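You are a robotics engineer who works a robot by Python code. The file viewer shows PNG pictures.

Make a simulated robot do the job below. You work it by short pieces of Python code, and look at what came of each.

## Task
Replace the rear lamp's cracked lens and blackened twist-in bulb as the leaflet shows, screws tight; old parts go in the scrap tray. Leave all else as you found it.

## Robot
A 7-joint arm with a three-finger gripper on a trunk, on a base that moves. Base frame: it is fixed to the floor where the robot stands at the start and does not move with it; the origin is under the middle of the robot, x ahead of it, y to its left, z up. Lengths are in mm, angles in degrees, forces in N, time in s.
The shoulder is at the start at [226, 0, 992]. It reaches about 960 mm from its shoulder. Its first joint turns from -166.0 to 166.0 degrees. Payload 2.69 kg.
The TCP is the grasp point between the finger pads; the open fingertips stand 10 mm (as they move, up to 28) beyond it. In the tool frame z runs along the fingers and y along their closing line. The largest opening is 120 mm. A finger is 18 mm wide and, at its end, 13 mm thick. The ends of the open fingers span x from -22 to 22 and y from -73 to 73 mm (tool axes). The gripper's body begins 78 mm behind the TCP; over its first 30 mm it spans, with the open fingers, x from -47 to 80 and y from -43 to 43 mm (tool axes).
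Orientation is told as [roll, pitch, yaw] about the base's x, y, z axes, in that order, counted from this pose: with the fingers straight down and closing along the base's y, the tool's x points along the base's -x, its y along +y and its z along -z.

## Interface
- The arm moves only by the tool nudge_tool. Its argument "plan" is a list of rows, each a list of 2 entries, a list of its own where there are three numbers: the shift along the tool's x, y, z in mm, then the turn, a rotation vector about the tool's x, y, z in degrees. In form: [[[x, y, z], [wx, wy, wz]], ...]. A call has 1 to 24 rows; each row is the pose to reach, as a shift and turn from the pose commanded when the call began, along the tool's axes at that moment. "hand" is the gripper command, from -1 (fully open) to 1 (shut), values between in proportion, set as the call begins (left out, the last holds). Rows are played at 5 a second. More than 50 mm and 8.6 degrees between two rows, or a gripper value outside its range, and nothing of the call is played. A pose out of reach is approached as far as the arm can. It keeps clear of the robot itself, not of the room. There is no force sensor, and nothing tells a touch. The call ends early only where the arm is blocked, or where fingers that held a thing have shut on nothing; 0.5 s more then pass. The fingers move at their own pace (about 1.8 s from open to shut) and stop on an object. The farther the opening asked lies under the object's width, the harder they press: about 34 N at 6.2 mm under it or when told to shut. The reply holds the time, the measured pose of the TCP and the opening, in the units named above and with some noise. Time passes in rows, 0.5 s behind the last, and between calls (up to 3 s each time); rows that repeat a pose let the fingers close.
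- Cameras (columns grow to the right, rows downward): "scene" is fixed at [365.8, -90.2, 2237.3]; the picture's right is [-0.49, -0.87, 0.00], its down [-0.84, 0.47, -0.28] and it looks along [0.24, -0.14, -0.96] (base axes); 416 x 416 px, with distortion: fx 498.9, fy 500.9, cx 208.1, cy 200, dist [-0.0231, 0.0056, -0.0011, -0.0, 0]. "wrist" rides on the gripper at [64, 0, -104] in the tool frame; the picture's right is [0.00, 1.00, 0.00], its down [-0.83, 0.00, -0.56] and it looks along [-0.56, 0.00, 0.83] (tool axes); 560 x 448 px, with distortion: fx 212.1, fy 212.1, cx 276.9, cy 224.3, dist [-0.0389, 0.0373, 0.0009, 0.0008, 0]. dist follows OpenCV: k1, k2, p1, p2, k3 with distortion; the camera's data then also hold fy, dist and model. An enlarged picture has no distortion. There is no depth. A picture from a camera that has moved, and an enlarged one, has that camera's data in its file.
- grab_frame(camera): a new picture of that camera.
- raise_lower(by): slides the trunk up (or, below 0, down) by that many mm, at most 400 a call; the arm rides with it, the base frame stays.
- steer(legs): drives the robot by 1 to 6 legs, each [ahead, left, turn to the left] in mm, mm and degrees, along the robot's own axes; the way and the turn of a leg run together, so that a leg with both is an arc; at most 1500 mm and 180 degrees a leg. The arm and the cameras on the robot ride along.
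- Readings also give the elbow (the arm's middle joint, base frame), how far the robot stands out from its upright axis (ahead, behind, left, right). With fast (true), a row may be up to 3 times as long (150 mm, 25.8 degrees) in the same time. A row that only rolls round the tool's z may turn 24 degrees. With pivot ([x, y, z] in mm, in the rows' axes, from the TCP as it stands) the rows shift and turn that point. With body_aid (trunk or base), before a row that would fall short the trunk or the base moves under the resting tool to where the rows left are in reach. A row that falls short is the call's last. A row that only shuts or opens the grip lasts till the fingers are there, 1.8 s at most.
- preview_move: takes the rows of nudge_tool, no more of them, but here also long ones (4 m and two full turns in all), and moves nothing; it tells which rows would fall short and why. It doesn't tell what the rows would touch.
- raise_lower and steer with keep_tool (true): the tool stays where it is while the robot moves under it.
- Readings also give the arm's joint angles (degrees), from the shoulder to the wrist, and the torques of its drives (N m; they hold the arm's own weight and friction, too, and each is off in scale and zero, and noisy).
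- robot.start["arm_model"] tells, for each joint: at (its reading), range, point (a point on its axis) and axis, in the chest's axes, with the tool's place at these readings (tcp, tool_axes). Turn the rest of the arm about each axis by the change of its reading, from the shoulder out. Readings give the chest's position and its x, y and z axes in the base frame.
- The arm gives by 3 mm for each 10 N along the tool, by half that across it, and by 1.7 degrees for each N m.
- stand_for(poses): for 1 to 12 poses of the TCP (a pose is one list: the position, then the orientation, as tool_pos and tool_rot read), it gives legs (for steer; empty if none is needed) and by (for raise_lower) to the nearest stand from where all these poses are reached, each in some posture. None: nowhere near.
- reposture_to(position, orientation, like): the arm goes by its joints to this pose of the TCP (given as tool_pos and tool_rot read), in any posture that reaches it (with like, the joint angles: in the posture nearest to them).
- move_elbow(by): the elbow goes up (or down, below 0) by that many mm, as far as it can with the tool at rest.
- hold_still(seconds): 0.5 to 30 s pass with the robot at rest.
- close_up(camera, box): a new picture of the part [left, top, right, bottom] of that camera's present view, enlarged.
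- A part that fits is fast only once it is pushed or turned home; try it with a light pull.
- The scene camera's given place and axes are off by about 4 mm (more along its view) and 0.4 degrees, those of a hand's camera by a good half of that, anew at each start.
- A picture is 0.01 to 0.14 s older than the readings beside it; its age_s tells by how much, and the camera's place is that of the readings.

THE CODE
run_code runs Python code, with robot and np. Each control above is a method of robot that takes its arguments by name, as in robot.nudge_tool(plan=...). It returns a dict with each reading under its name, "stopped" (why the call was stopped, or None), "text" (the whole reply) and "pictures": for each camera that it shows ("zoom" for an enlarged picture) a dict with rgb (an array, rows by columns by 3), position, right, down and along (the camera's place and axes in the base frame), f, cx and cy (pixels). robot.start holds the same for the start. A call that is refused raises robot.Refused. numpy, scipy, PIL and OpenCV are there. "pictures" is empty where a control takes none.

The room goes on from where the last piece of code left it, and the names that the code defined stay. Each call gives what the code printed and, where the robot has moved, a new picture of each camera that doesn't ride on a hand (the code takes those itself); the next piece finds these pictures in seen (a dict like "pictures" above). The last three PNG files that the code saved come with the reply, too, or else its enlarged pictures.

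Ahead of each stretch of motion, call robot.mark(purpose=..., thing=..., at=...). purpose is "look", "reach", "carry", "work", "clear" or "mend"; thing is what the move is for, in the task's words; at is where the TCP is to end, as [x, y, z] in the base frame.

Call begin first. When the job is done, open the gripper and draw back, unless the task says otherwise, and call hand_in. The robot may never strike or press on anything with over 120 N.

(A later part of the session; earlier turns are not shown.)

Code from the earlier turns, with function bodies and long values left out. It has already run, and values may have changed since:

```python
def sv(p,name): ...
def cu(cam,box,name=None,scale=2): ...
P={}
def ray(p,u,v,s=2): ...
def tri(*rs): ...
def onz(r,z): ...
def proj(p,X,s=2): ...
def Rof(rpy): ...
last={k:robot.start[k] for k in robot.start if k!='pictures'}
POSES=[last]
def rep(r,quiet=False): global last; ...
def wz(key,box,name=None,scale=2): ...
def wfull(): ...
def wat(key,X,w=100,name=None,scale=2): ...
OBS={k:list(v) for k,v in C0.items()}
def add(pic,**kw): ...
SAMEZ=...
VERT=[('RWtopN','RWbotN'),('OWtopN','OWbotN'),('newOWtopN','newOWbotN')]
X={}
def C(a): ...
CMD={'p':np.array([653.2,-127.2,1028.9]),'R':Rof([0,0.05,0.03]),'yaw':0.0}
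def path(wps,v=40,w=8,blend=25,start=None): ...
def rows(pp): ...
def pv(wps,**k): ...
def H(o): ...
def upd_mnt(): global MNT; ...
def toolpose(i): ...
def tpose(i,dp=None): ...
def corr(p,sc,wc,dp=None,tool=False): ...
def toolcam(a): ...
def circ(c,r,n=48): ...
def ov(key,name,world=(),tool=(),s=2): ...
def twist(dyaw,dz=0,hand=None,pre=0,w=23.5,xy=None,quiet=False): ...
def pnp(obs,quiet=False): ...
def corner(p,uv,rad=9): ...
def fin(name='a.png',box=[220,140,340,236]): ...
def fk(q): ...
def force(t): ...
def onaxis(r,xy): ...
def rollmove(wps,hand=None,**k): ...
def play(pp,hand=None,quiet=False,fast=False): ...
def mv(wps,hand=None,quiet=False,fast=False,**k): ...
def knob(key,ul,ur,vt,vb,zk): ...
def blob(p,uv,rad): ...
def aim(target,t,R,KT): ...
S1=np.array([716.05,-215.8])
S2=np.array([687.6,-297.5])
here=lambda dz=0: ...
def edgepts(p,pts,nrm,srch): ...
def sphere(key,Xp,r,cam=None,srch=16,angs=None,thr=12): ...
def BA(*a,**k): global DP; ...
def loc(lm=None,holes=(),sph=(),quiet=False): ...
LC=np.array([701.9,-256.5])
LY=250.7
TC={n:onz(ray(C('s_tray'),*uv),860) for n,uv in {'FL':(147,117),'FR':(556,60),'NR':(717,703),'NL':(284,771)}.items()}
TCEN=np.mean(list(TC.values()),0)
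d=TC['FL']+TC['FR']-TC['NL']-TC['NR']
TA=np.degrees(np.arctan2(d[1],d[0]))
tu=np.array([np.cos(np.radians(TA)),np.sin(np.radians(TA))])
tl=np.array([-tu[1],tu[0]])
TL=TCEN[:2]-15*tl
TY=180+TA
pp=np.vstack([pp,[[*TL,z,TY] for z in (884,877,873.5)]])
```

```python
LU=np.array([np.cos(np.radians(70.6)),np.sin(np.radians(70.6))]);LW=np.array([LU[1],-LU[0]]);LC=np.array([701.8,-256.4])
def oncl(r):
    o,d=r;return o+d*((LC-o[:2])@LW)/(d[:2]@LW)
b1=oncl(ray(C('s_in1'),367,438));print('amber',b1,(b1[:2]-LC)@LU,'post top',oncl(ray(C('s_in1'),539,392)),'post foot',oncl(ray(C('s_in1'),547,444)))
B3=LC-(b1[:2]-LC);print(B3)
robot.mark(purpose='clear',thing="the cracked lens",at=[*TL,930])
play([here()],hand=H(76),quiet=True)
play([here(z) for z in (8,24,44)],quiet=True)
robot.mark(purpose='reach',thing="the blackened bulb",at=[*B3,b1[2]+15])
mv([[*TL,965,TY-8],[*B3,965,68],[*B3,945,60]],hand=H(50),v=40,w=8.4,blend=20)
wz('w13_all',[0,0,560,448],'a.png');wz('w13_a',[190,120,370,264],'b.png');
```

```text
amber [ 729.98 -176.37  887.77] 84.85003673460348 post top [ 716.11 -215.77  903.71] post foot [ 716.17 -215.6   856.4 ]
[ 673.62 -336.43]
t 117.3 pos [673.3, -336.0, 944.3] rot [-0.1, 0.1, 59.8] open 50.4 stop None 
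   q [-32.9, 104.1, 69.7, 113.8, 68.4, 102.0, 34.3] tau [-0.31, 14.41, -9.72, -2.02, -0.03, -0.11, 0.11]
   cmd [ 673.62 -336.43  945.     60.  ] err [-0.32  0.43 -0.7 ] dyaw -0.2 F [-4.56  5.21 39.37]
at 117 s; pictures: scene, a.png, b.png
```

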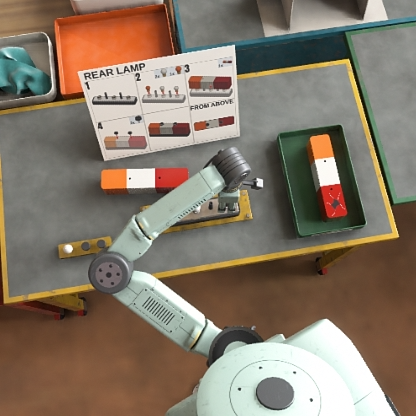

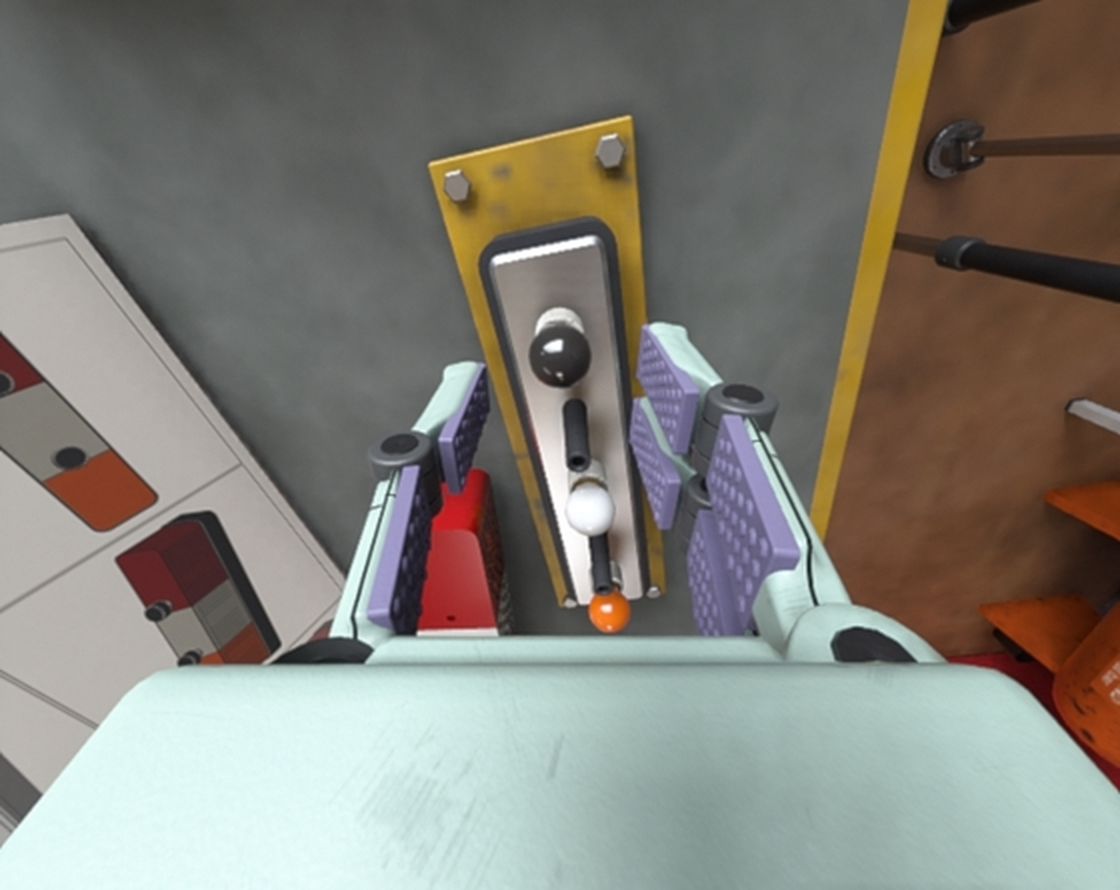

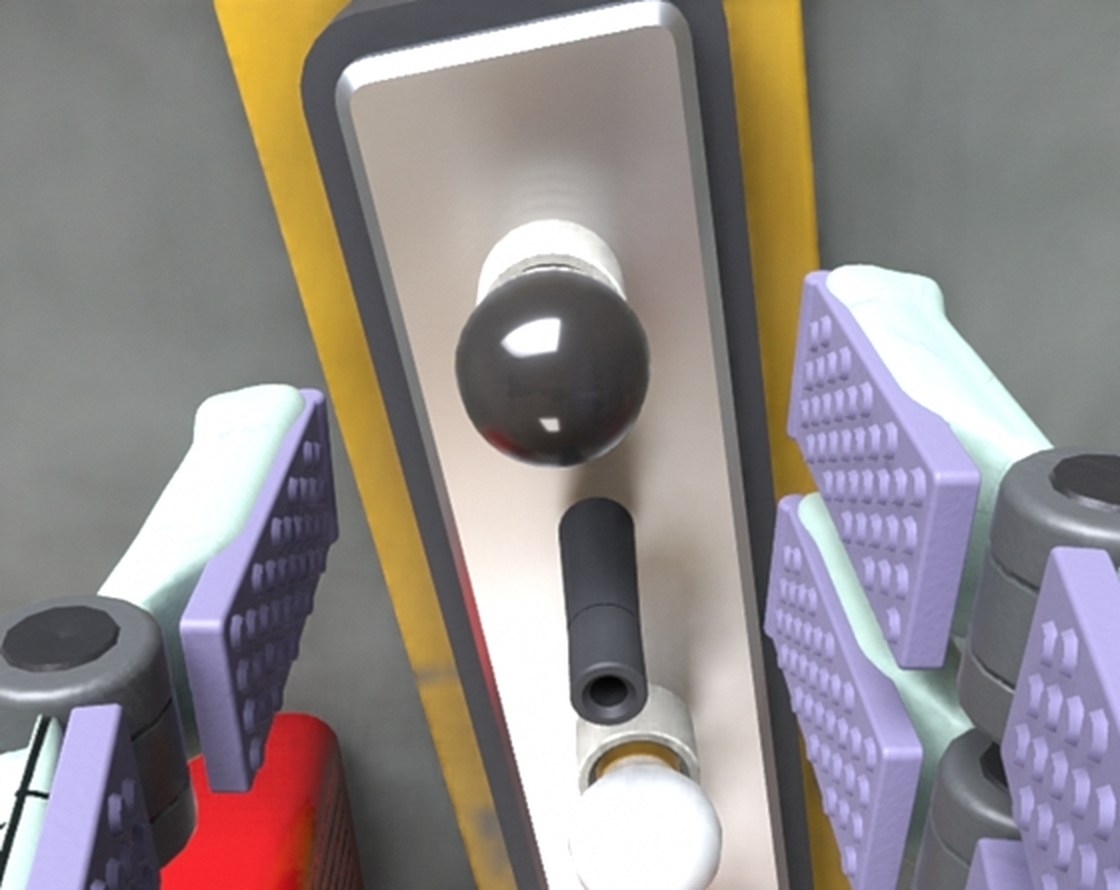

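```python
wz('w13_b',[205,40,325,136],'a.png');wz('w13_c',[225,215,355,319],'b.png');
X['B3']=np.array([*B3,887.8]);X['B2']=np.array([*LC,887.8]);X['B1']=b1
for key,k in (('w13_a','B3'),('w13_c','B2'),('w13_c','B1'),('s_in1','B1')):
    uv,sa,n=sphere(key,X[k],12.9);o,d=ray(C(key),*uv);print(key,k,uv,n,o+d*12.9/sa,onz((o,d),887.8));add(key,**{k:uv})
P['s_in3']=cu('scene',[190,170,260,240],'c.png')
```

```text
w13_a B3 [552.27 369.17] 61 [ 673.7  -335.66  883.97] [ 672.96 -337.    887.8 ]
w13_c B2 [591.11 350.93] 58 [ 701.4  -256.26  886.41] [ 700.89 -257.43  887.8 ]
w13_c B1 [673.6  775.86] 58 [ 730.3  -174.49  885.01] [ 728.8 -178.2  887.8]
s_in1 B1 [366.55 438.57] 61 [ 735.76 -177.51  866.17] [ 729.9  -176.21  887.8 ]
at 117 s; pictures: a.png, b.png, c.png
```

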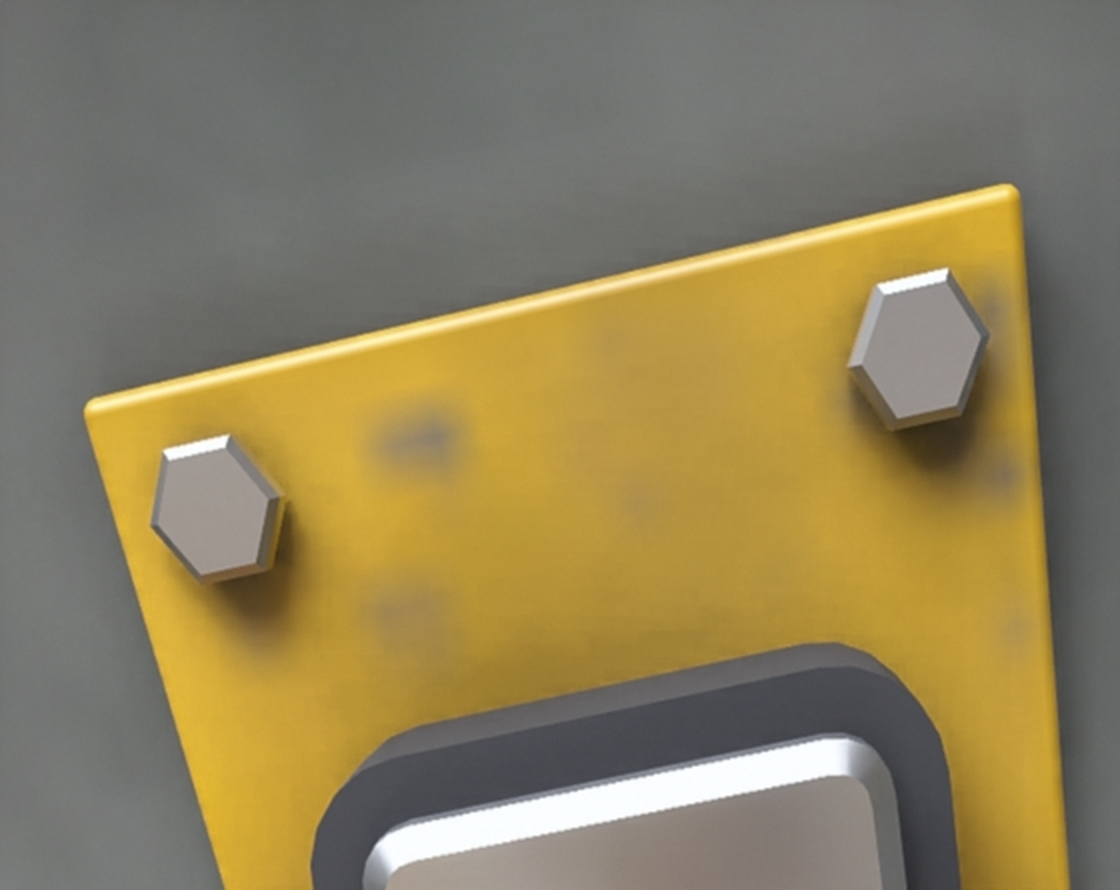

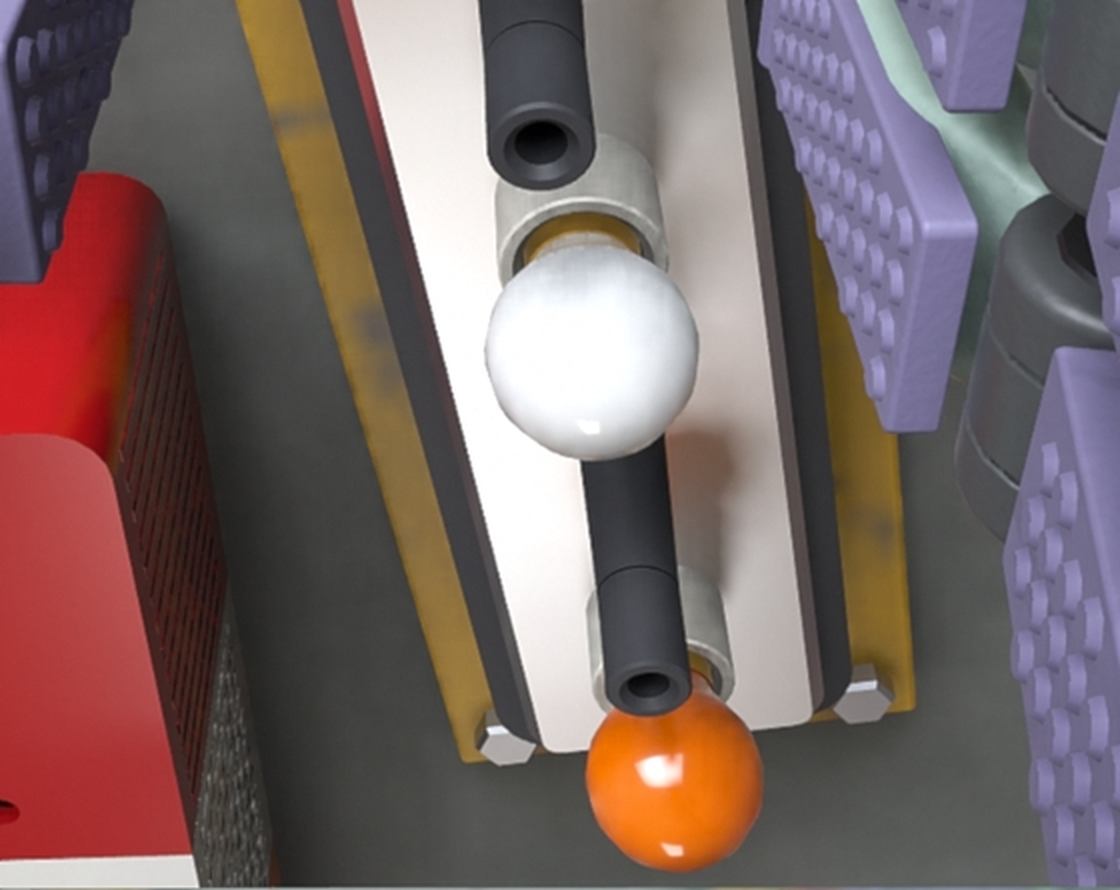

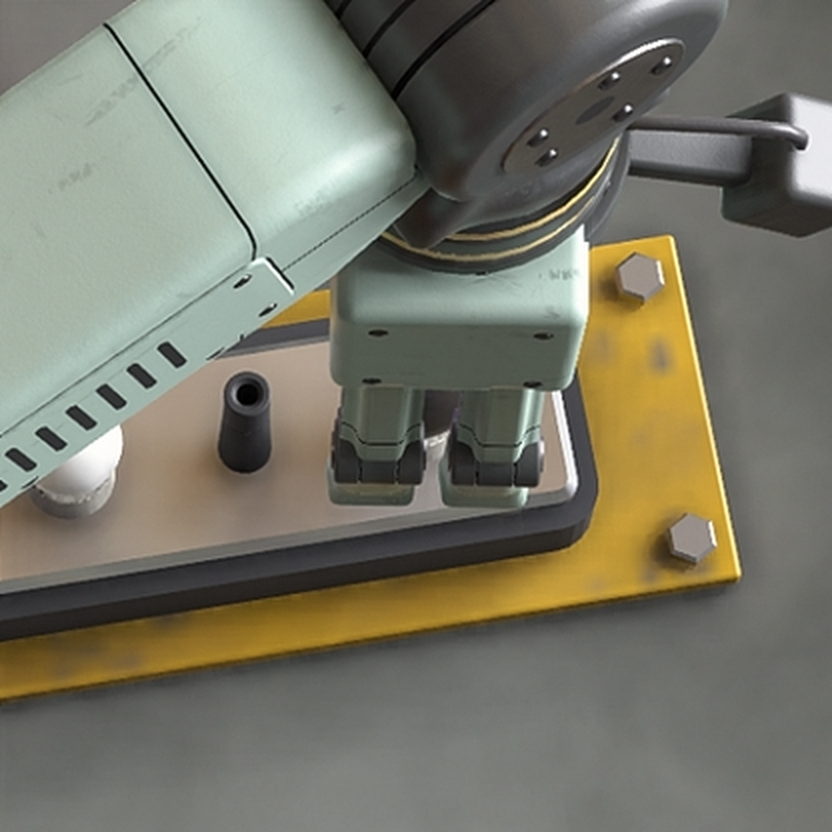

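```python
add('w13_b',boltRF=(214,512.5),boltRN=(919.5,351.5))
add('w13_c',post2=(541.5,146.5),post1=(648,686.5),boltLF=(506,749),boltLN=(863,706))
add('w13_a',post2=(609,693))
add('s_in1',post1=(539,392));add('s_in3',post2=(246.5,392.5),boltRF=(639.5,275),boltRN=(691.5,537))
SAMEZ+=[['post1','post2'],['B1','B2','B3']];VERT+=[('screw1','post1')]
BA(show=['screw1','screw2','post1','post2','B1','B2','B3','boltRN','boltRF'])
zb=X['B1'][2]
for k,key in (('B3','w13_a'),('B2','w13_c')):
    X[k]=onz(ray(C(key),*OBS[k][0][1:]),zb);print(k,X[k],(X[k][:2]-LC)@LU,(X[k][:2]-LC)@LW)
print((X['B1'][:2]-LC)@LU,(X['B1'][:2]-LC)@LW)
```

```text
cost 60.1 n 376 SC [ 5.61 -0.33 -3.07  0.07  0.38 -0.42] 
WC [ 1.27 -1.17 -0.58 -0.02 -0.06  0.27] +- [0.27 0.23 0.5  0.05 0.05 0.07]
screw2 [ 687.27 -297.55  923.6 ] [0.27 0.29 0.54]
boltRN [ 620.04 -385.65  830.9 ] [0.35 0.36 0.56]
boltRF [ 684.3  -408.24  830.87] [0.37 0.37 0.56]
screw1 [ 715.92 -215.93  923.56] [0.21 0.21 0.55]
B1 [ 730.08 -176.27  886.12] [0.27 0.29 0.62]
post2 [ 687.44 -296.81  902.39] [0.27 0.28 0.58]
post1 [ 716.   -215.92  902.39] [0.22 0.23 0.58]
big: []
pose 40 of 40 [ 673.13 -336.83  944.41] [-0.04  0.19 59.92] minus cmd [-0.49 -0.4  -0.59]
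B3 [ 673.54 -336.53  886.12] -84.9679150683816 -0.04285181309372446
B2 [ 701.77 -256.21  886.12] 0.17207554862259347 -0.09135459233132612
84.97025612456964 0.05712170328153803
at 117 s; pictures: none, as the robot has not moved
```

```python
S2=X['post2'][:2].copy();S1=X['post1'][:2].copy();B3=np.array([673.55,-336.55]);XB={k:X[k].copy() for k in ('B2','B3')}
def bolt(key,k):
    cam=C(key);c=X[k];pts=[];nr=[];N=[]
    for j in range(6):
        a=np.radians(70.6+60*j);n=np.array([np.cos(a),np.sin(a),0]);tt=np.array([-n[1],n[0],0])
    return None
robot.mark(purpose='reach',thing="the blackened bulb",at=[*B3,902])
a=B3+[0.4,0.2]
mv([[*a,902.3,60]],hand=H(40),v=16)
t,R=loc([],sph=['B2']);print(R.T@(X['B3']-t))
wz('w14_k',[220,130,340,226],'a.png',1);uv,sa,n=sphere('w14_k',X['B3'],12.9);print(uv,n,onz(ray(toolcam('w14_k'),*uv),t[2]-886.1))
```

```text
t 118.4 pos [673.6, -334.9, 902.2] rot [0.0, 0.2, 59.9] open 39.2 stop None 
   q [-34.6, 104.6, 75.7, 117.0, 70.4, 95.6, 34.9] tau [-0.28, 14.0, -9.71, -2.08, -0.03, -0.02, 0.13]
   cmd [ 673.95 -336.35  902.3    60.  ] err [-0.35  1.45 -0.1 ] dyaw -0.1 F [-3.79  6.18 39.52]
pnp pose [ 673.46 -335.07  902.06] [ 0.    0.17 59.9 ] minus cmd [-0.49  1.28 -0.24] res {'B2': 0.4}
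[ 1.17 -0.8  15.94]
[545.43 665.84] 41 [ 1.18 -0.66 15.96]
at 118 s; pictures: scene, a.png
```

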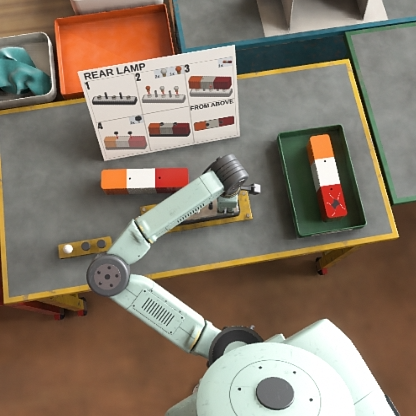

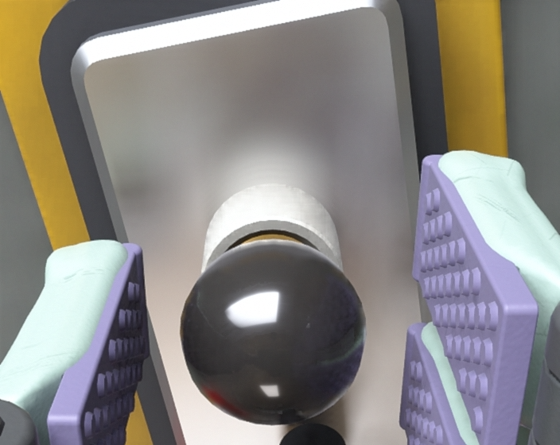

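```python
robot.mark(purpose='work',thing="the blackened bulb",at=[*B3,902])
a=CMD['p'][:2]+[0.1,-1.5]
pp=[[*a,902.3,60],[*a,902.3,60],[*a,902.3,60],[*a,900.8,62]]+[[*a,900.8,y] for y in (70,82,94,105)]
play(pp,hand=H(20.5))
t,R=loc([],sph=['B2']);print(R.T@(X['B3']-t))
wz('w15_k',[220,130,340,226],'a.png',1);wz('w15_all',[100,0,460,288],'b.png',1);
```

```text
t 120.4 pos [674.7, -337.7, 902.9] rot [0.0, 0.4, 105.0] open 24.8 stop None 
   q [-35.8, 110.6, 79.0, 116.9, 67.0, 89.7, -8.1] tau [-0.32, 12.93, -7.35, -1.2, -0.72, 0.15, 0.03]
   cmd [ 674.05 -337.85  900.8   105.  ] err [0.65 0.15 2.1 ] dyaw 0.0 F [-6.75  8.15 34.52]
no landmarks
Traceback (most recent call last):
  File "code44", line 6, in <module>
    t,R=loc([],sph=['B2']);print(R.T@(X['B3']-t))
    ^^^
TypeError: cannot unpack non-iterable NoneType object
at 120 s; pictures: scene, 325_zoom.png
```

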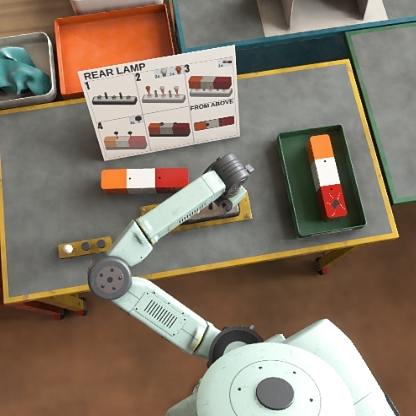

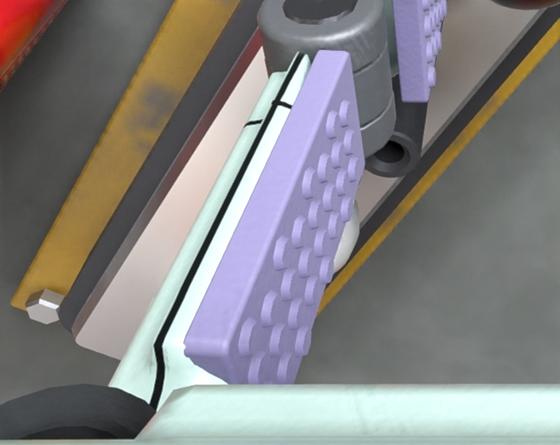

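```python
wz('w15_k',[220,130,340,226],'b.png',1)
play([[*a,903.5,106],[*a,906.5,106]])
wz('w16_k',[220,130,340,226],'a.png',1);wz('w16_all',[100,0,460,288],'c.png',1);
```

```text
t 121.1 pos [674.8, -337.7, 902.9] rot [0.0, 0.2, 106.0] open 24.8 stop None 
   q [-35.1, 107.4, 77.2, 116.9, 68.8, 92.8, -10.4] tau [-0.76, 14.69, -10.83, -2.23, -0.43, 0.54, 0.06]
   cmd [ 674.05 -337.85  906.5   106.  ] err [ 0.75  0.15 -3.6 ] dyaw 0.0 F [-6.15  8.83 44.06]
at 121 s; pictures: scene, b.png, a.png, c.png
```

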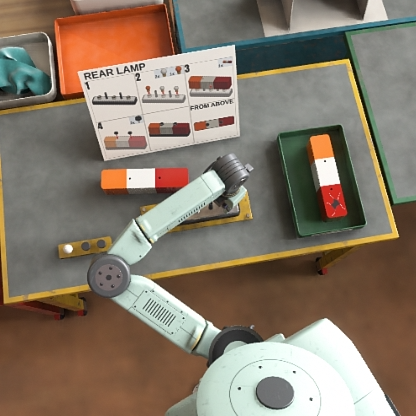

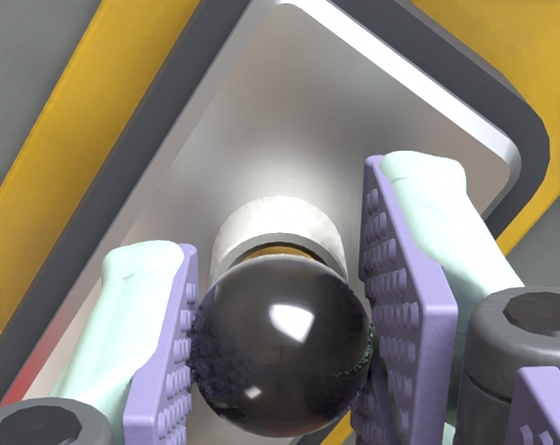

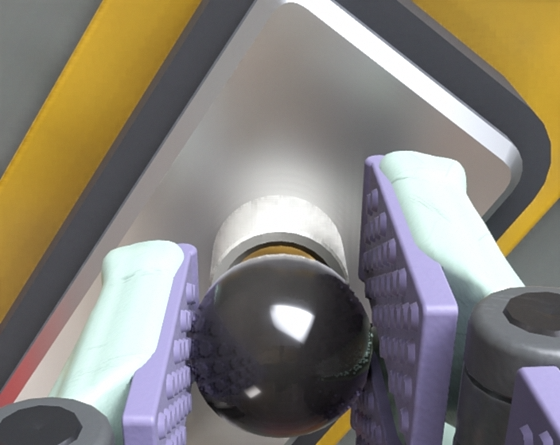

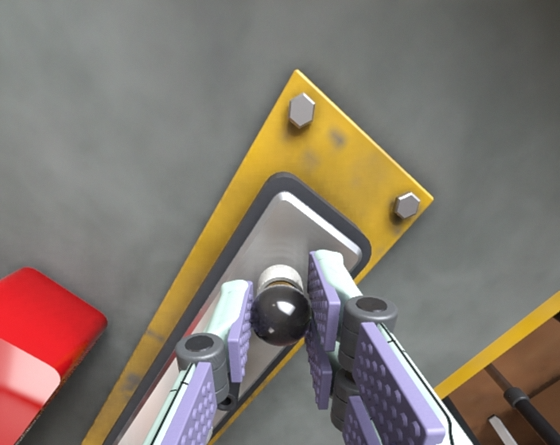

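```python
a=B3+[0.5,-0.5]
play([[*a,905.8,y] for y in (113,125,138,151,160)])
wz('w17_k',[220,130,340,226],'a.png',1);wz('w17_all',[100,0,460,288],'c.png',1);
```

```text
t 122.5 pos [673.1, -336.1, 905.2] rot [0.0, 0.3, 159.9] open 24.8 stop None 
   q [-35.5, 108.6, 77.3, 116.8, 68.0, 92.2, -63.9] tau [-0.5, 14.11, -9.08, -1.83, -0.58, 0.17, 0.16]
   cmd [ 674.05 -337.05  905.8   160.  ] err [-0.95  0.95 -0.6 ] dyaw -0.1 F [-6.27  8.16 39.43]
at 122 s; pictures: scene, a.png, c.png
```

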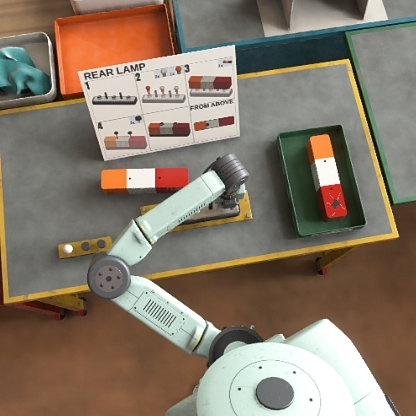

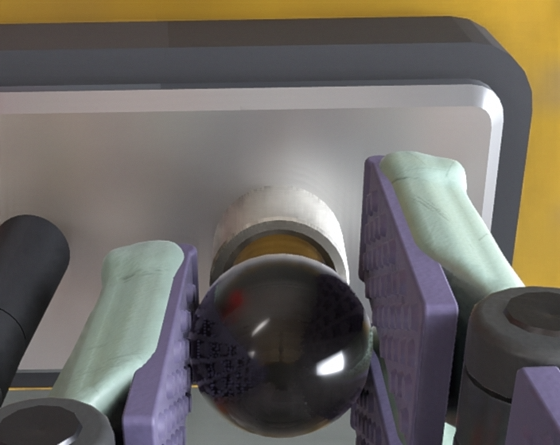

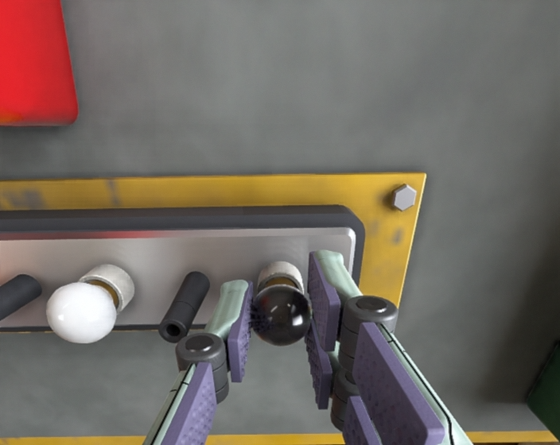

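```python
TB=TCEN[:2]+55*tl-30*tu
robot.mark(purpose='carry',thing="the blackened bulb, to the scrap tray",at=[*TB,872])
play([[*a,z,160] for z in (910,917,926,938,950)])
wz('w18_k',[220,120,340,216],'a.png');wz('w18_all',[100,40,420,296],'b.png');
P['s_in4']=cu('scene',[190,170,260,240],'c.png',1)
```

```text
t 123.9 pos [674.6, -335.4, 950.5] rot [-0.1, 0.2, 159.8] open 24.8 stop None 
   q [-35.3, 111.6, 73.3, 113.3, 63.7, 95.7, -62.5] tau [0.11, 14.04, -9.11, -3.43, -0.09, 0.02, 0.14]
   cmd [ 674.05 -337.05  950.    160.  ] err [0.55 1.65 0.5 ] dyaw -0.2 F [-4.31  5.11 38.42]
at 124 s; pictures: scene, a.png, b.png, c.png
```

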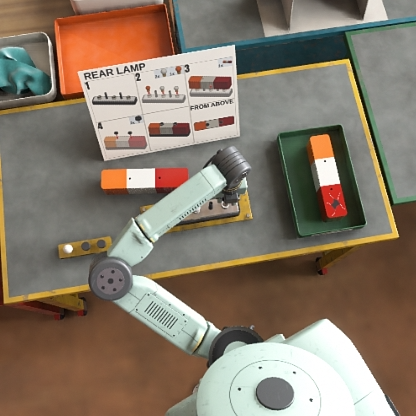

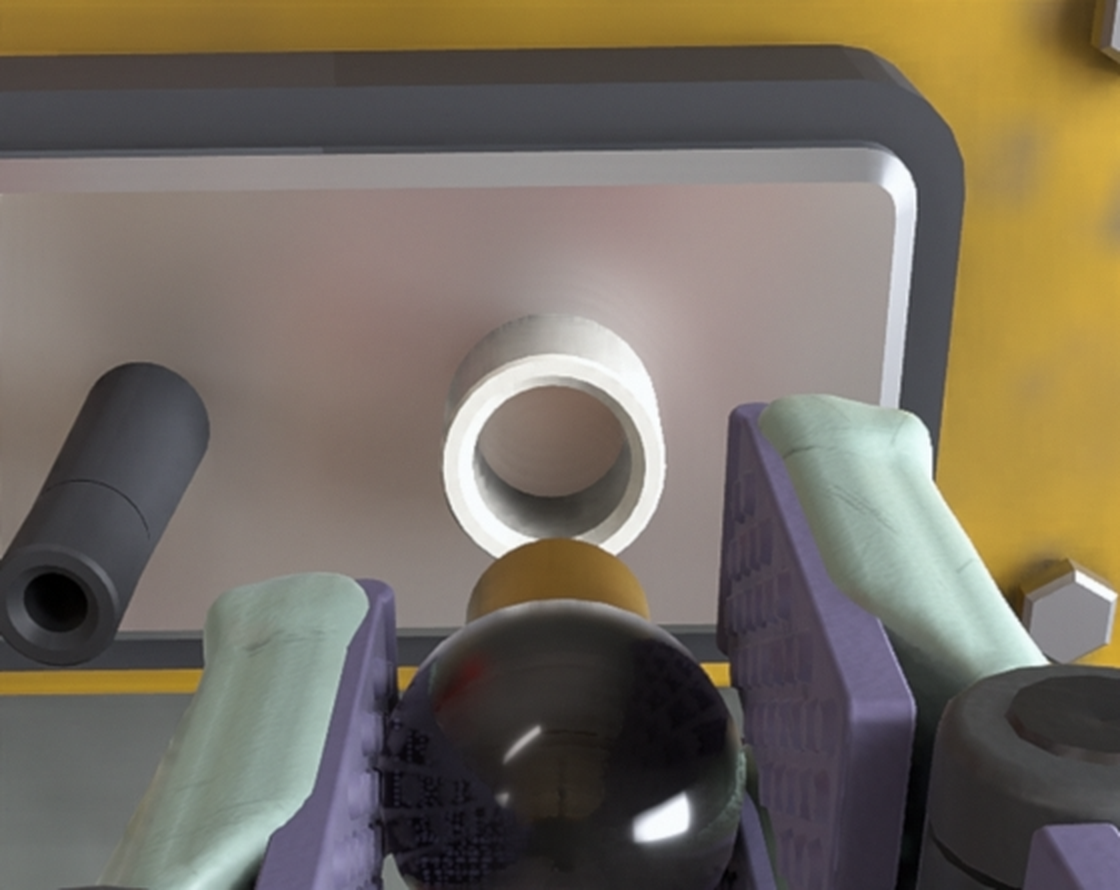

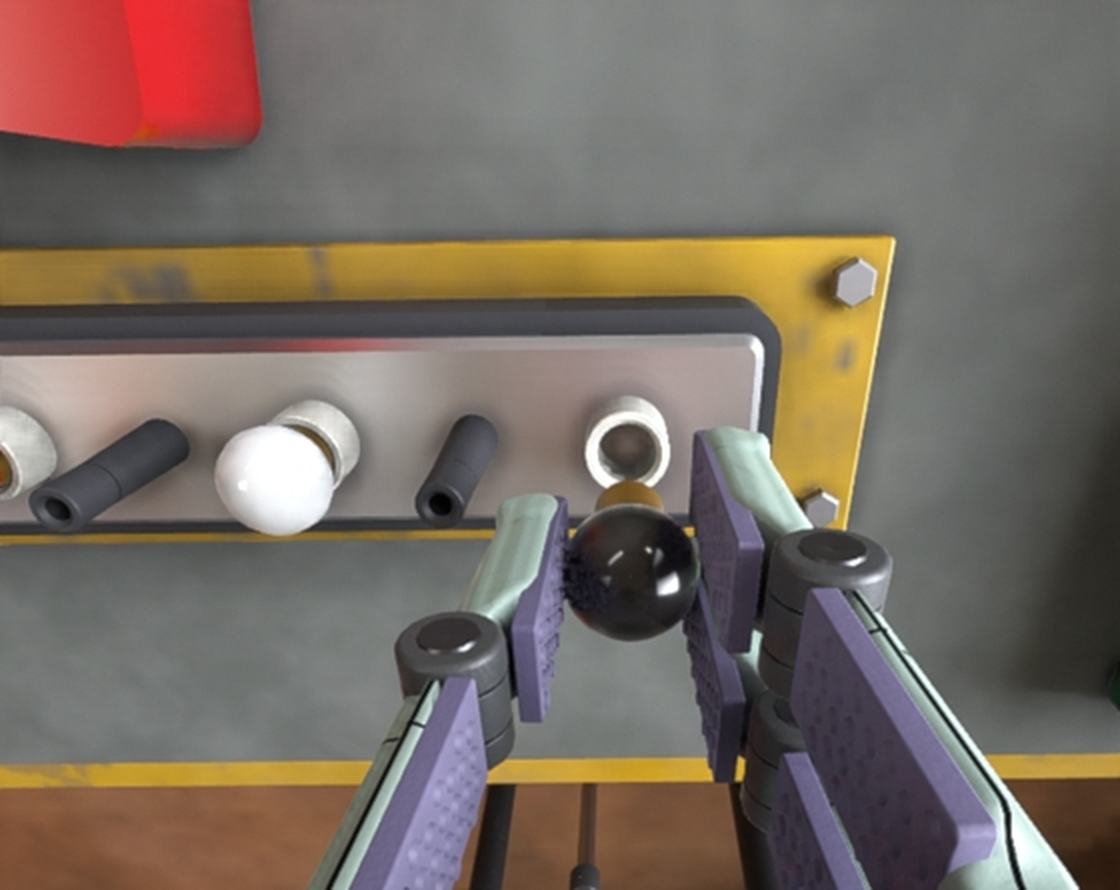

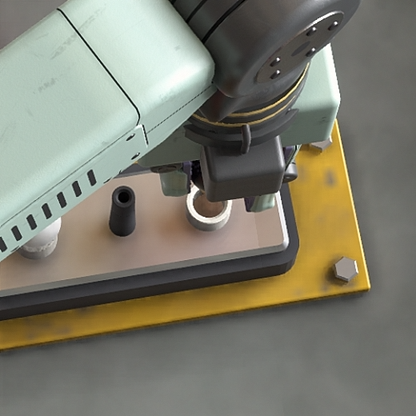

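```python
add('w18_k',post2=(56,602),boltRN=(1070,623),sock=(553.5,461));add('w18_all',boltRF=(856.5,282),post1=(59,511),post2=(440,505));add('s_in4',sock=(416.5,412.5))
uv,sa,n=sphere('w18_all',X['B2'],12.9);add('w18_all',B2=uv)
BA(show=['post1','post2','B2','sock']);X['B3']=XB['B3']
tc=toolcam('w18_all');uv,sa,n=sphere('w18_all',[0,0.5,16],12.9,cam=tc);o,d=ray(tc,*uv);print('bulb in tool',o+d*12.9/sa,onz((o,d),16),n)
tc=toolcam('w18_k');o,d=ray(tc,559,537);print('cap',o+d*(7.7-o[0])/d[0],onz(ray(tc,468,615),44),onz(ray(tc,650,615),44))
pv([[*B3,965,160],[*TB,945,72],[*TB,868,70]])
pp=path([[*TB,945,73],[*TB,895,70]],v=38,w=8.4,blend=25)
play(np.vstack([pp,[[*TB,z,70] for z in (883,874,868.5)]]))
wz('w19_all',[100,40,420,296],'b.png',1);
```

```text
cost 65.3 n 401 SC [ 4.96 -0.23 -3.61  0.08  0.41 -0.46] 
WC [ 1.18 -1.27 -0.58 -0.01 -0.05  0.23] +- [0.25 0.22 0.49 0.05 0.05 0.06]
B2 [ 702.03 -256.14  885.93] [0.25 0.35 0.61]
post2 [ 687.69 -296.96  902.26] [0.21 0.23 0.55]
post1 [ 716.11 -215.97  902.29] [0.19 0.22 0.55]
sock [ 672.65 -336.31  865.21] [0.28 0.27 0.74]
big: []
pose 45 of 45 [ 674.21 -336.51  950.28] [ -0.08   0.25 159.91] minus cmd [0.16 0.54 0.28]
bulb in tool [-3.45  0.25 20.15] [-1.19  0.18 16.  ] 53
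cap [ 7.7   0.46 40.26] [-0.49 -6.91 44.  ] [-0.5   8.05 44.  ]
every row is in reach
t 127.6 pos [599.1, -560.5, 868.3] rot [-0.3, 0.0, 70.1] open 24.8 stop None 
   q [3.5, 100.0, 82.0, 100.2, 79.0, 96.0, 4.9] tau [0.05, 18.1, -10.33, -0.91, -0.04, -0.08, 0.09]
   cmd [ 598.99 -562.59  868.5    70.  ] err [ 0.11  2.09 -0.2 ] dyaw 0.1 F [-0.43  5.77 40.26]
at 128 s; pictures: scene, b.png
```

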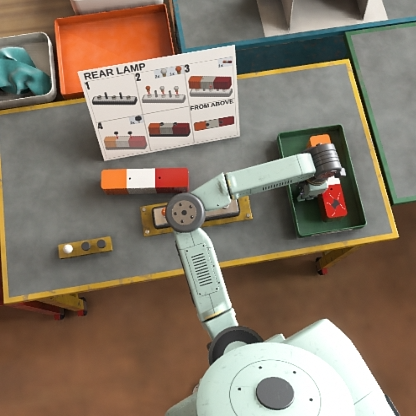

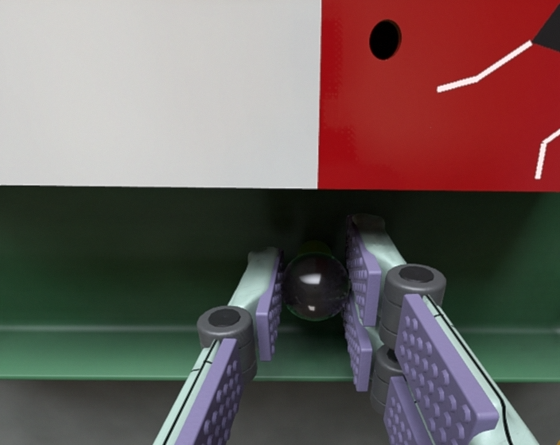

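```python
play([here(-2.5)])
robot.mark(purpose='clear',thing="the blackened bulb",at=[*TB,930])
play([here()],hand=H(42),quiet=True);wz('w20_all',[100,40,420,296],'b.png',1)
NB=X['bulb'][:2].copy()
robot.mark(purpose='reach',thing="the new bulb",at=[*NB,864.3])
g=NB+[-0.3,-0.6]
pp=path([[*TB,965,70],[745,-60,960,70.7],[*g,925,70.7],[*g,895,70.7]],v=46,blend=30)
pp=np.vstack([pp,[[*g,z,70.7] for z in (883,872,864.3)]]);print(len(pp))
play(pp)
wz('w21_k',[220,135,340,231],'a.png',1);tc=toolcam('w21_k');uv,sa,n=sphere('w21_k',[0,0,17.6],12.9,cam=tc,srch=30);o,d=ray(tc,*uv);print('bulb in tool',o+d*12.9/sa,onz((o,d),tpose(len(POSES)-1)[0][2]-X['bulb'][2]),n)
cu('scene',[255,115,385,245],'c.png',1);
```

```text
t 128.0 pos [599.0, -560.4, 868.1] rot [-0.5, 0.0, 70.0] open 24.8 stop None 
   q [3.5, 100.0, 82.0, 100.2, 79.1, 95.9, 4.9] tau [-0.17, 15.82, -8.46, -0.51, 0.01, -0.2, 0.07]
   cmd [ 598.99 -562.59  866.     70.  ] err [0.01 2.19 2.1 ] dyaw 0.0 F [-0.36  5.58 34.37]
22
t 133.7 pos [779.5, 111.9, 865.0] rot [-0.1, -0.1, 70.4] open 41.5 stop None 
   q [-75.7, 98.6, 82.4, 91.8, 81.2, 97.1, 92.3] tau [-0.5, 18.55, -10.42, -0.51, 0.1, -0.08, 0.11]
   cmd [778.96 113.65 864.3   70.7 ] err [ 0.54 -1.75  0.7 ] dyaw -0.3 F [-5.13  0.51 38.91]
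bulb in tool [-1.01  0.72 18.19] [-0.93  0.71 18.04] 59
at 134 s; pictures: scene, b.png, a.png, c.png
```

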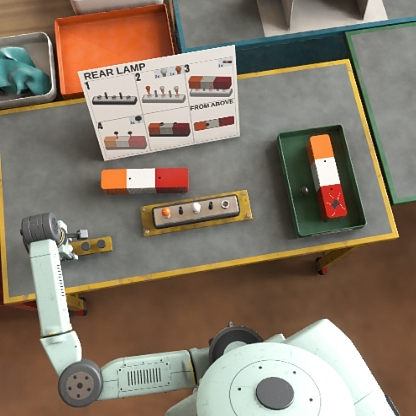

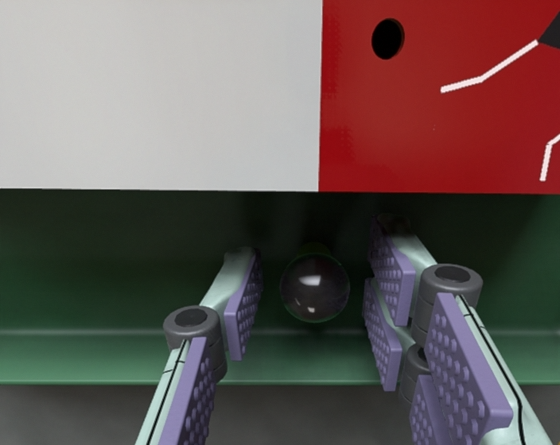

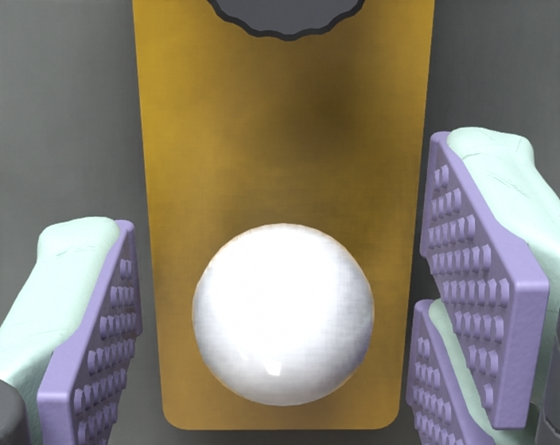

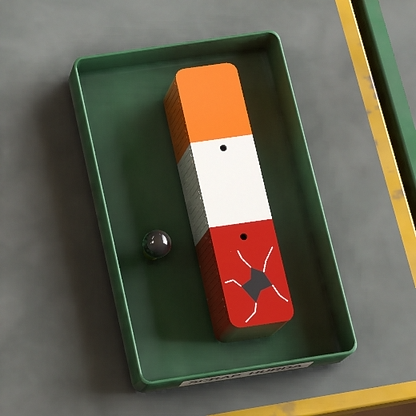

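```python
P['s_in5']=cu('scene',[180,170,250,240],'c.png')
robot.mark(purpose='carry',thing="the new bulb, to the empty socket",at=[*B3,904])
a=CMD['p'][:2]+[0.1,1.1];g=B3+[0.3,0.3]
pp1=np.array([[*a,z,70.7] for z in (864.2,864.2,864.2,867,873,882)])
pp2=path([[*a,935,72],[750,-50,968,100],[*g,968,156],[*g,945,160]],start=pp1[-1],v=44,w=8.4,blend=25);print(len(pp1)+len(pp2))
play(np.vstack([pp1,pp2]),hand=H(20.5))
wz('w22_k',[220,135,340,231],'a.png');tc=toolcam('w22_k');uv,sa,n=sphere('w22_k',[0,0,17.6],12.9,cam=tc,srch=30);o,d=ray(tc,*uv);print('bulb in tool',o+d*12.9/sa,onz((o,d),18),n)
wz('w22_all',[100,40,420,296],'b.png');
```

```text
20
t 138.2 pos [670.3, -333.6, 944.2] rot [0.2, -0.2, 160.0] open 25.0 stop None 
   q [-36.0, 111.6, 73.7, 114.1, 63.4, 95.0, -62.5] tau [-0.73, 13.35, -9.69, -2.98, -0.04, -0.12, 0.14]
   cmd [ 673.85 -336.25  945.    160.  ] err [-3.55  2.65 -0.8 ] dyaw 0.0 F [-4.84  6.33 39.11]
bulb in tool [ 0.27  0.4  17.6 ] [ 0.06  0.41 18.  ] 38
at 138 s; pictures: scene, c.png, a.png, b.png
```

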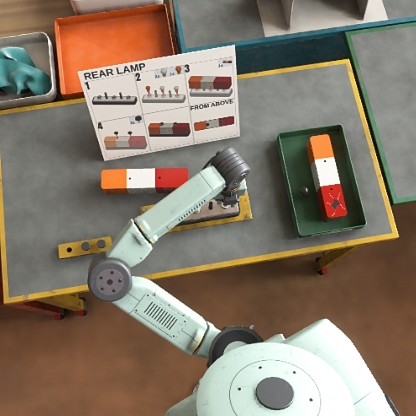

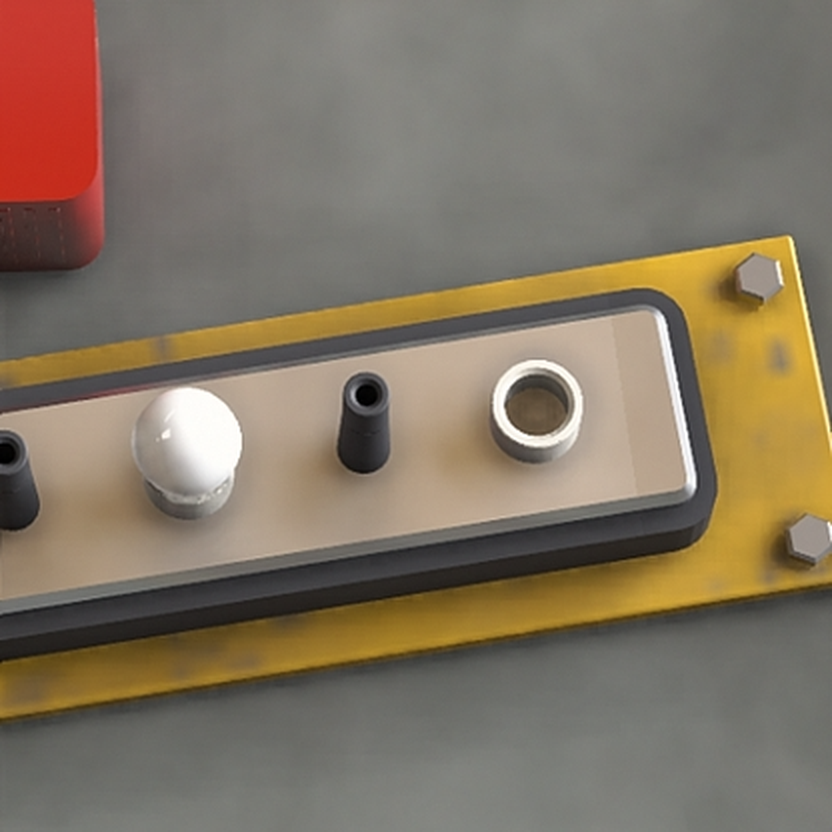

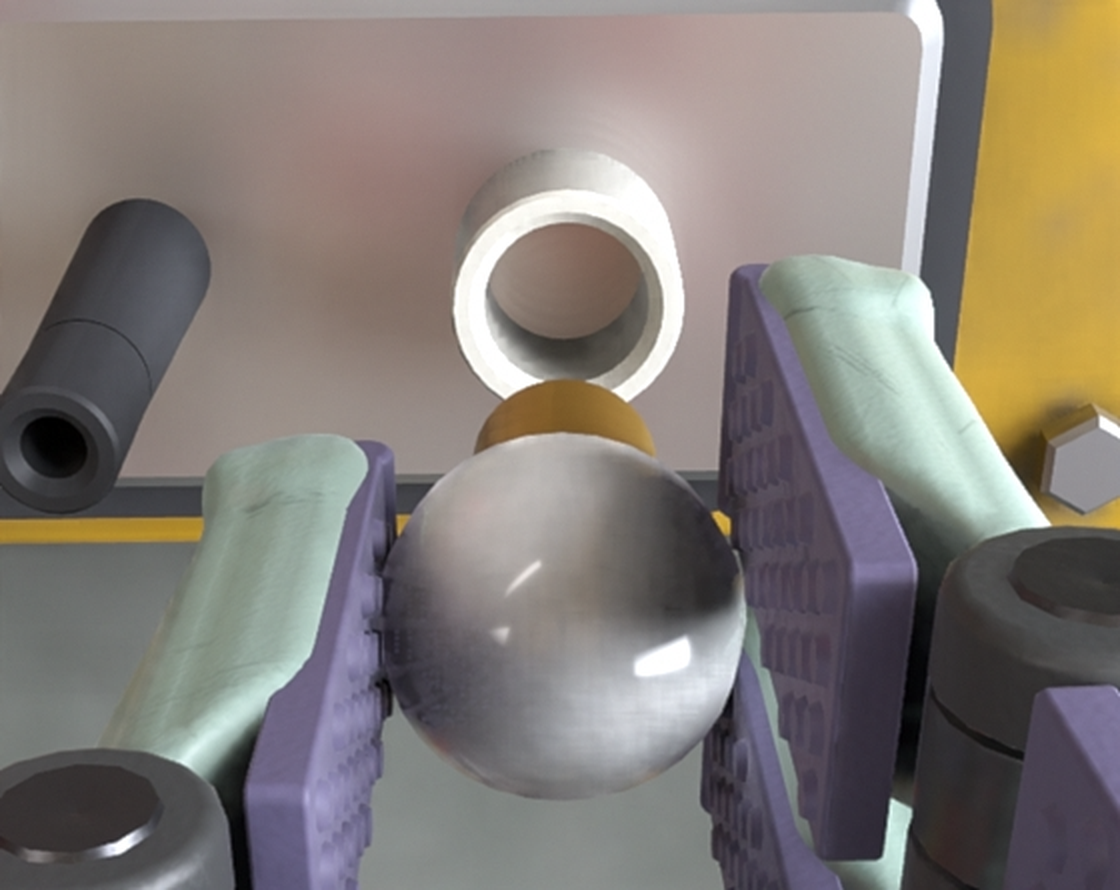

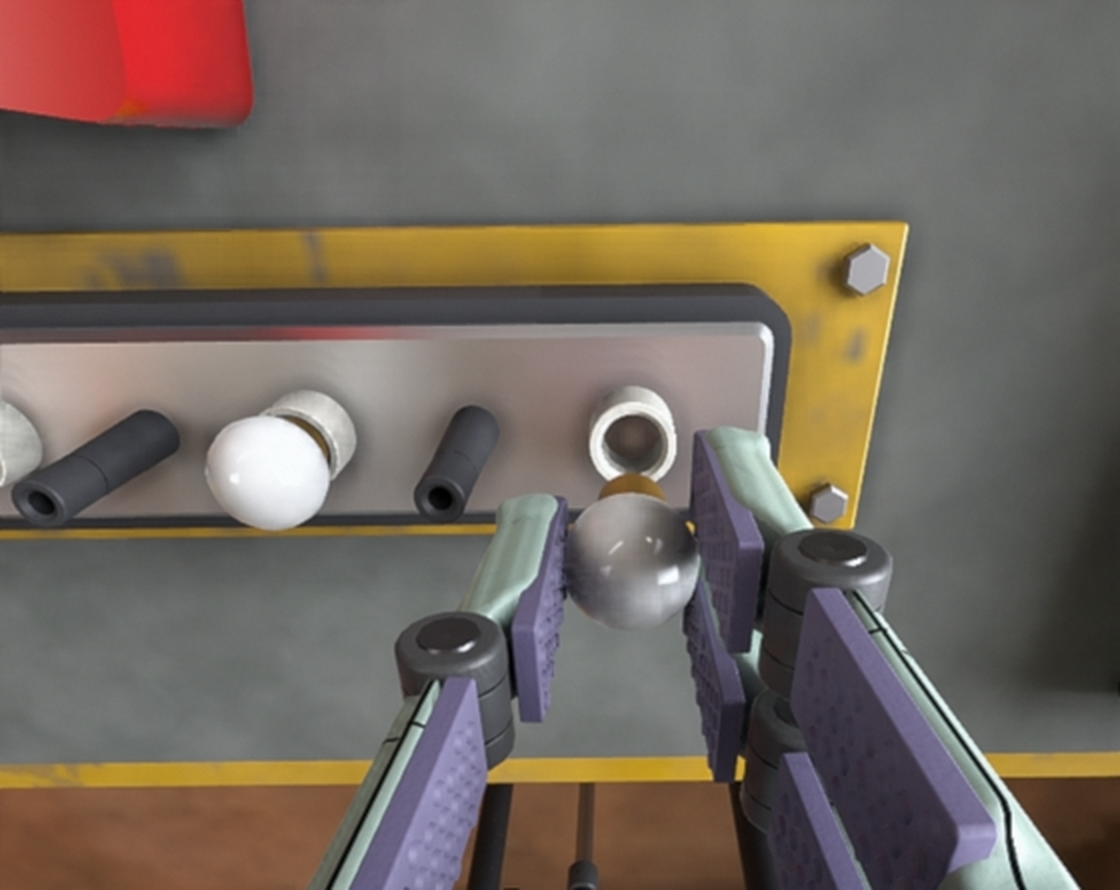

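```python
uv,sa,n=sphere('w22_all',X['B2'],12.9)
t,R=pnp([('w22_k','post2',53,450.5),('w22_k','boltRN',1091,467),('w22_all','boltRF',869,269),('w22_all','post1',40,503),('w22_all','B2',*uv)])
for z in (864,865,866,867): print(onz(ray(C('w22_k'),568,302),z),onz(ray(C('s_in5'),537,405),z),onz(ray(C('w18_k'),553.5,461),z))
tc=toolcam('w22_k');print('cap front edge',onz(ray(tc,566,379),45.8),'old',onz(ray(toolcam('w18_k'),559,537),43.8))
print(P['w22_k']['position'],wfull()['position'])
t,R=loc([],sph=['B2']);fin(box=[220,135,340,231]);
```

```text
pnp pose [ 671.55 -333.75  944.87] [  0.23  -0.11 160.02] minus cmd [-2.3   2.5  -0.13] res {'post2': 2.9, 'boltRN': 3.5, 'boltRF': 1.7, 'post1': 1.7, 'B2': 0.9}
[ 672.11 -336.3   864.  ] [ 674.6  -337.67  864.  ] [ 672.22 -336.25  864.  ]
[ 672.44 -336.4   865.  ] [ 674.38 -337.49  865.  ] [ 672.55 -336.36  865.  ]
[ 672.77 -336.49  866.  ] [ 674.15 -337.31  866.  ] [ 672.88 -336.47  866.  ]
[ 673.1  -336.59  867.  ] [ 673.92 -337.14  867.  ] [ 673.2  -336.57  867.  ]
cap front edge [ 7.16  1.09 45.8 ] old [ 6.31  0.52 43.8 ]
[ 730.9 -356.2 1048.7] [ 730.9 -356.2 1048.7]
pnp pose [ 671.6  -333.34  944.51] [  0.21  -0.1  160.02] minus cmd [-2.25  2.91 -0.49] res {'B2': 0.6}
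at 138 s; pictures: a.png
```

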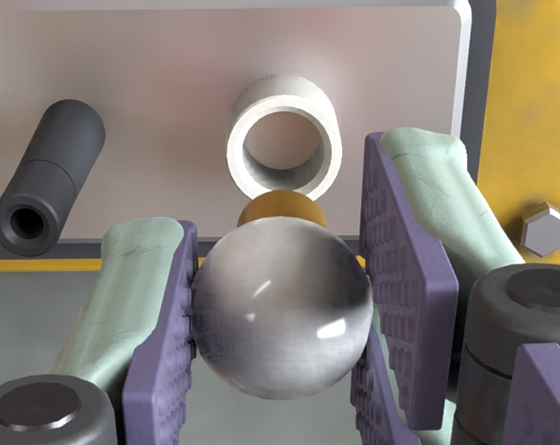

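```python
print(fk(last['joint angles'])[0]+[205.6,-150,992],[p['robot x, y, heading'] for p in POSES[-8:]])
B3=np.array([673.55,-336.75]);KT=np.array([-0.3,0.9,45.8])
e=B3-(t+R@KT)[:2];print(e)
xy=CMD['p'][:2]+0.4*e
mv([[*xy,919,160]],v=14)
t,R=loc([],sph=['B2']);e=B3-(t+R@KT)[:2];print(e);fin(box=[220,135,340,231]);
```

```text
[ 670.99 -332.95  945.59] [[78.8, -150.7, -0.0], [78.8, -150.7, -0.0], [78.8, -150.7, -0.0], [78.8, -150.7, -0.0], [78.8, -150.7, -0.0], [78.8, -150.7, -0.0], [78.8, -150.7, -0.0], [78.8, -150.7, -0.0]]
[ 2.67 -2.54]
t 139.5 pos [674.5, -336.8, 919.2] rot [0.2, -0.2, 159.9] open 25.0 stop None 
   q [-35.5, 110.1, 76.6, 115.5, 65.9, 92.7, -63.0] tau [-0.09, 13.96, -9.33, -3.04, -0.08, 0.01, 0.15]
   cmd [ 674.92 -337.26  919.    160.  ] err [-0.42  0.46  0.2 ] dyaw -0.1 F [-3.92  6.04 39.14]
pnp pose [ 674.36 -336.64  919.36] [  0.21  -0.15 159.97] minus cmd [-0.56  0.63  0.36] res {'B2': 0.4}
[-0.04  0.75]
at 139 s; pictures: scene, a.png
```

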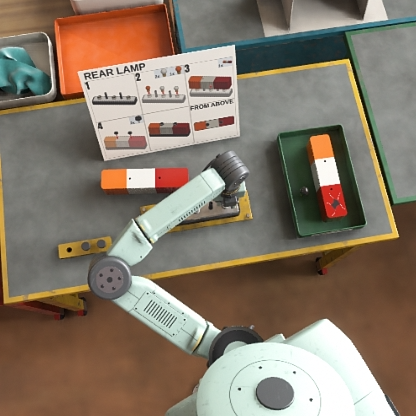

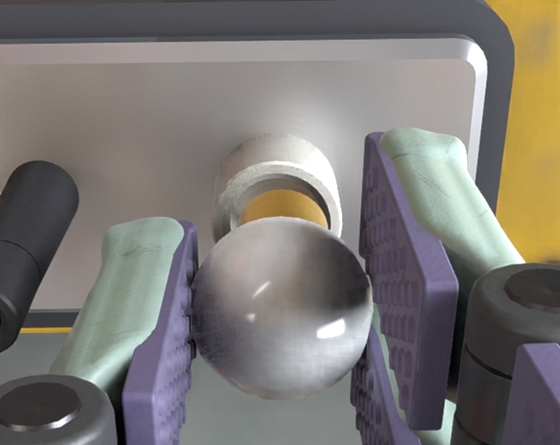

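```python
xy=CMD['p'][:2]+[-0.3,0.9]
robot.mark(purpose='work',thing="the new bulb",at=[*B3,904])
play([[*xy,z,160] for z in (916,912,908,904.5,901.8)])
t,R=loc([],sph=['B2']);print(t+R@[0.15,0.4,17.8],t+R@KT);fin(box=[220,135,340,231]);
```

```text
t 140.9 pos [672.9, -335.8, 904.4] rot [0.0, 0.2, 159.7] open 25.0 stop None 
   q [-35.5, 109.4, 78.1, 116.7, 67.5, 91.4, -63.5] tau [-0.08, 12.61, -7.49, -2.57, 0.67, -0.99, 0.06]
   cmd [ 674.62 -336.36  901.8   160.  ] err [-1.72  0.56  2.6 ] dyaw -0.3 F [-1.    4.02 32.36]
pnp pose [ 673.67 -335.94  905.27] [  0.01   0.27 159.82] minus cmd [-0.95  0.43  3.47] res {'B2': 0.3}
[ 673.75 -336.4   887.47] [ 673.28 -336.76  859.47]
at 141 s; pictures: scene, a.png
```

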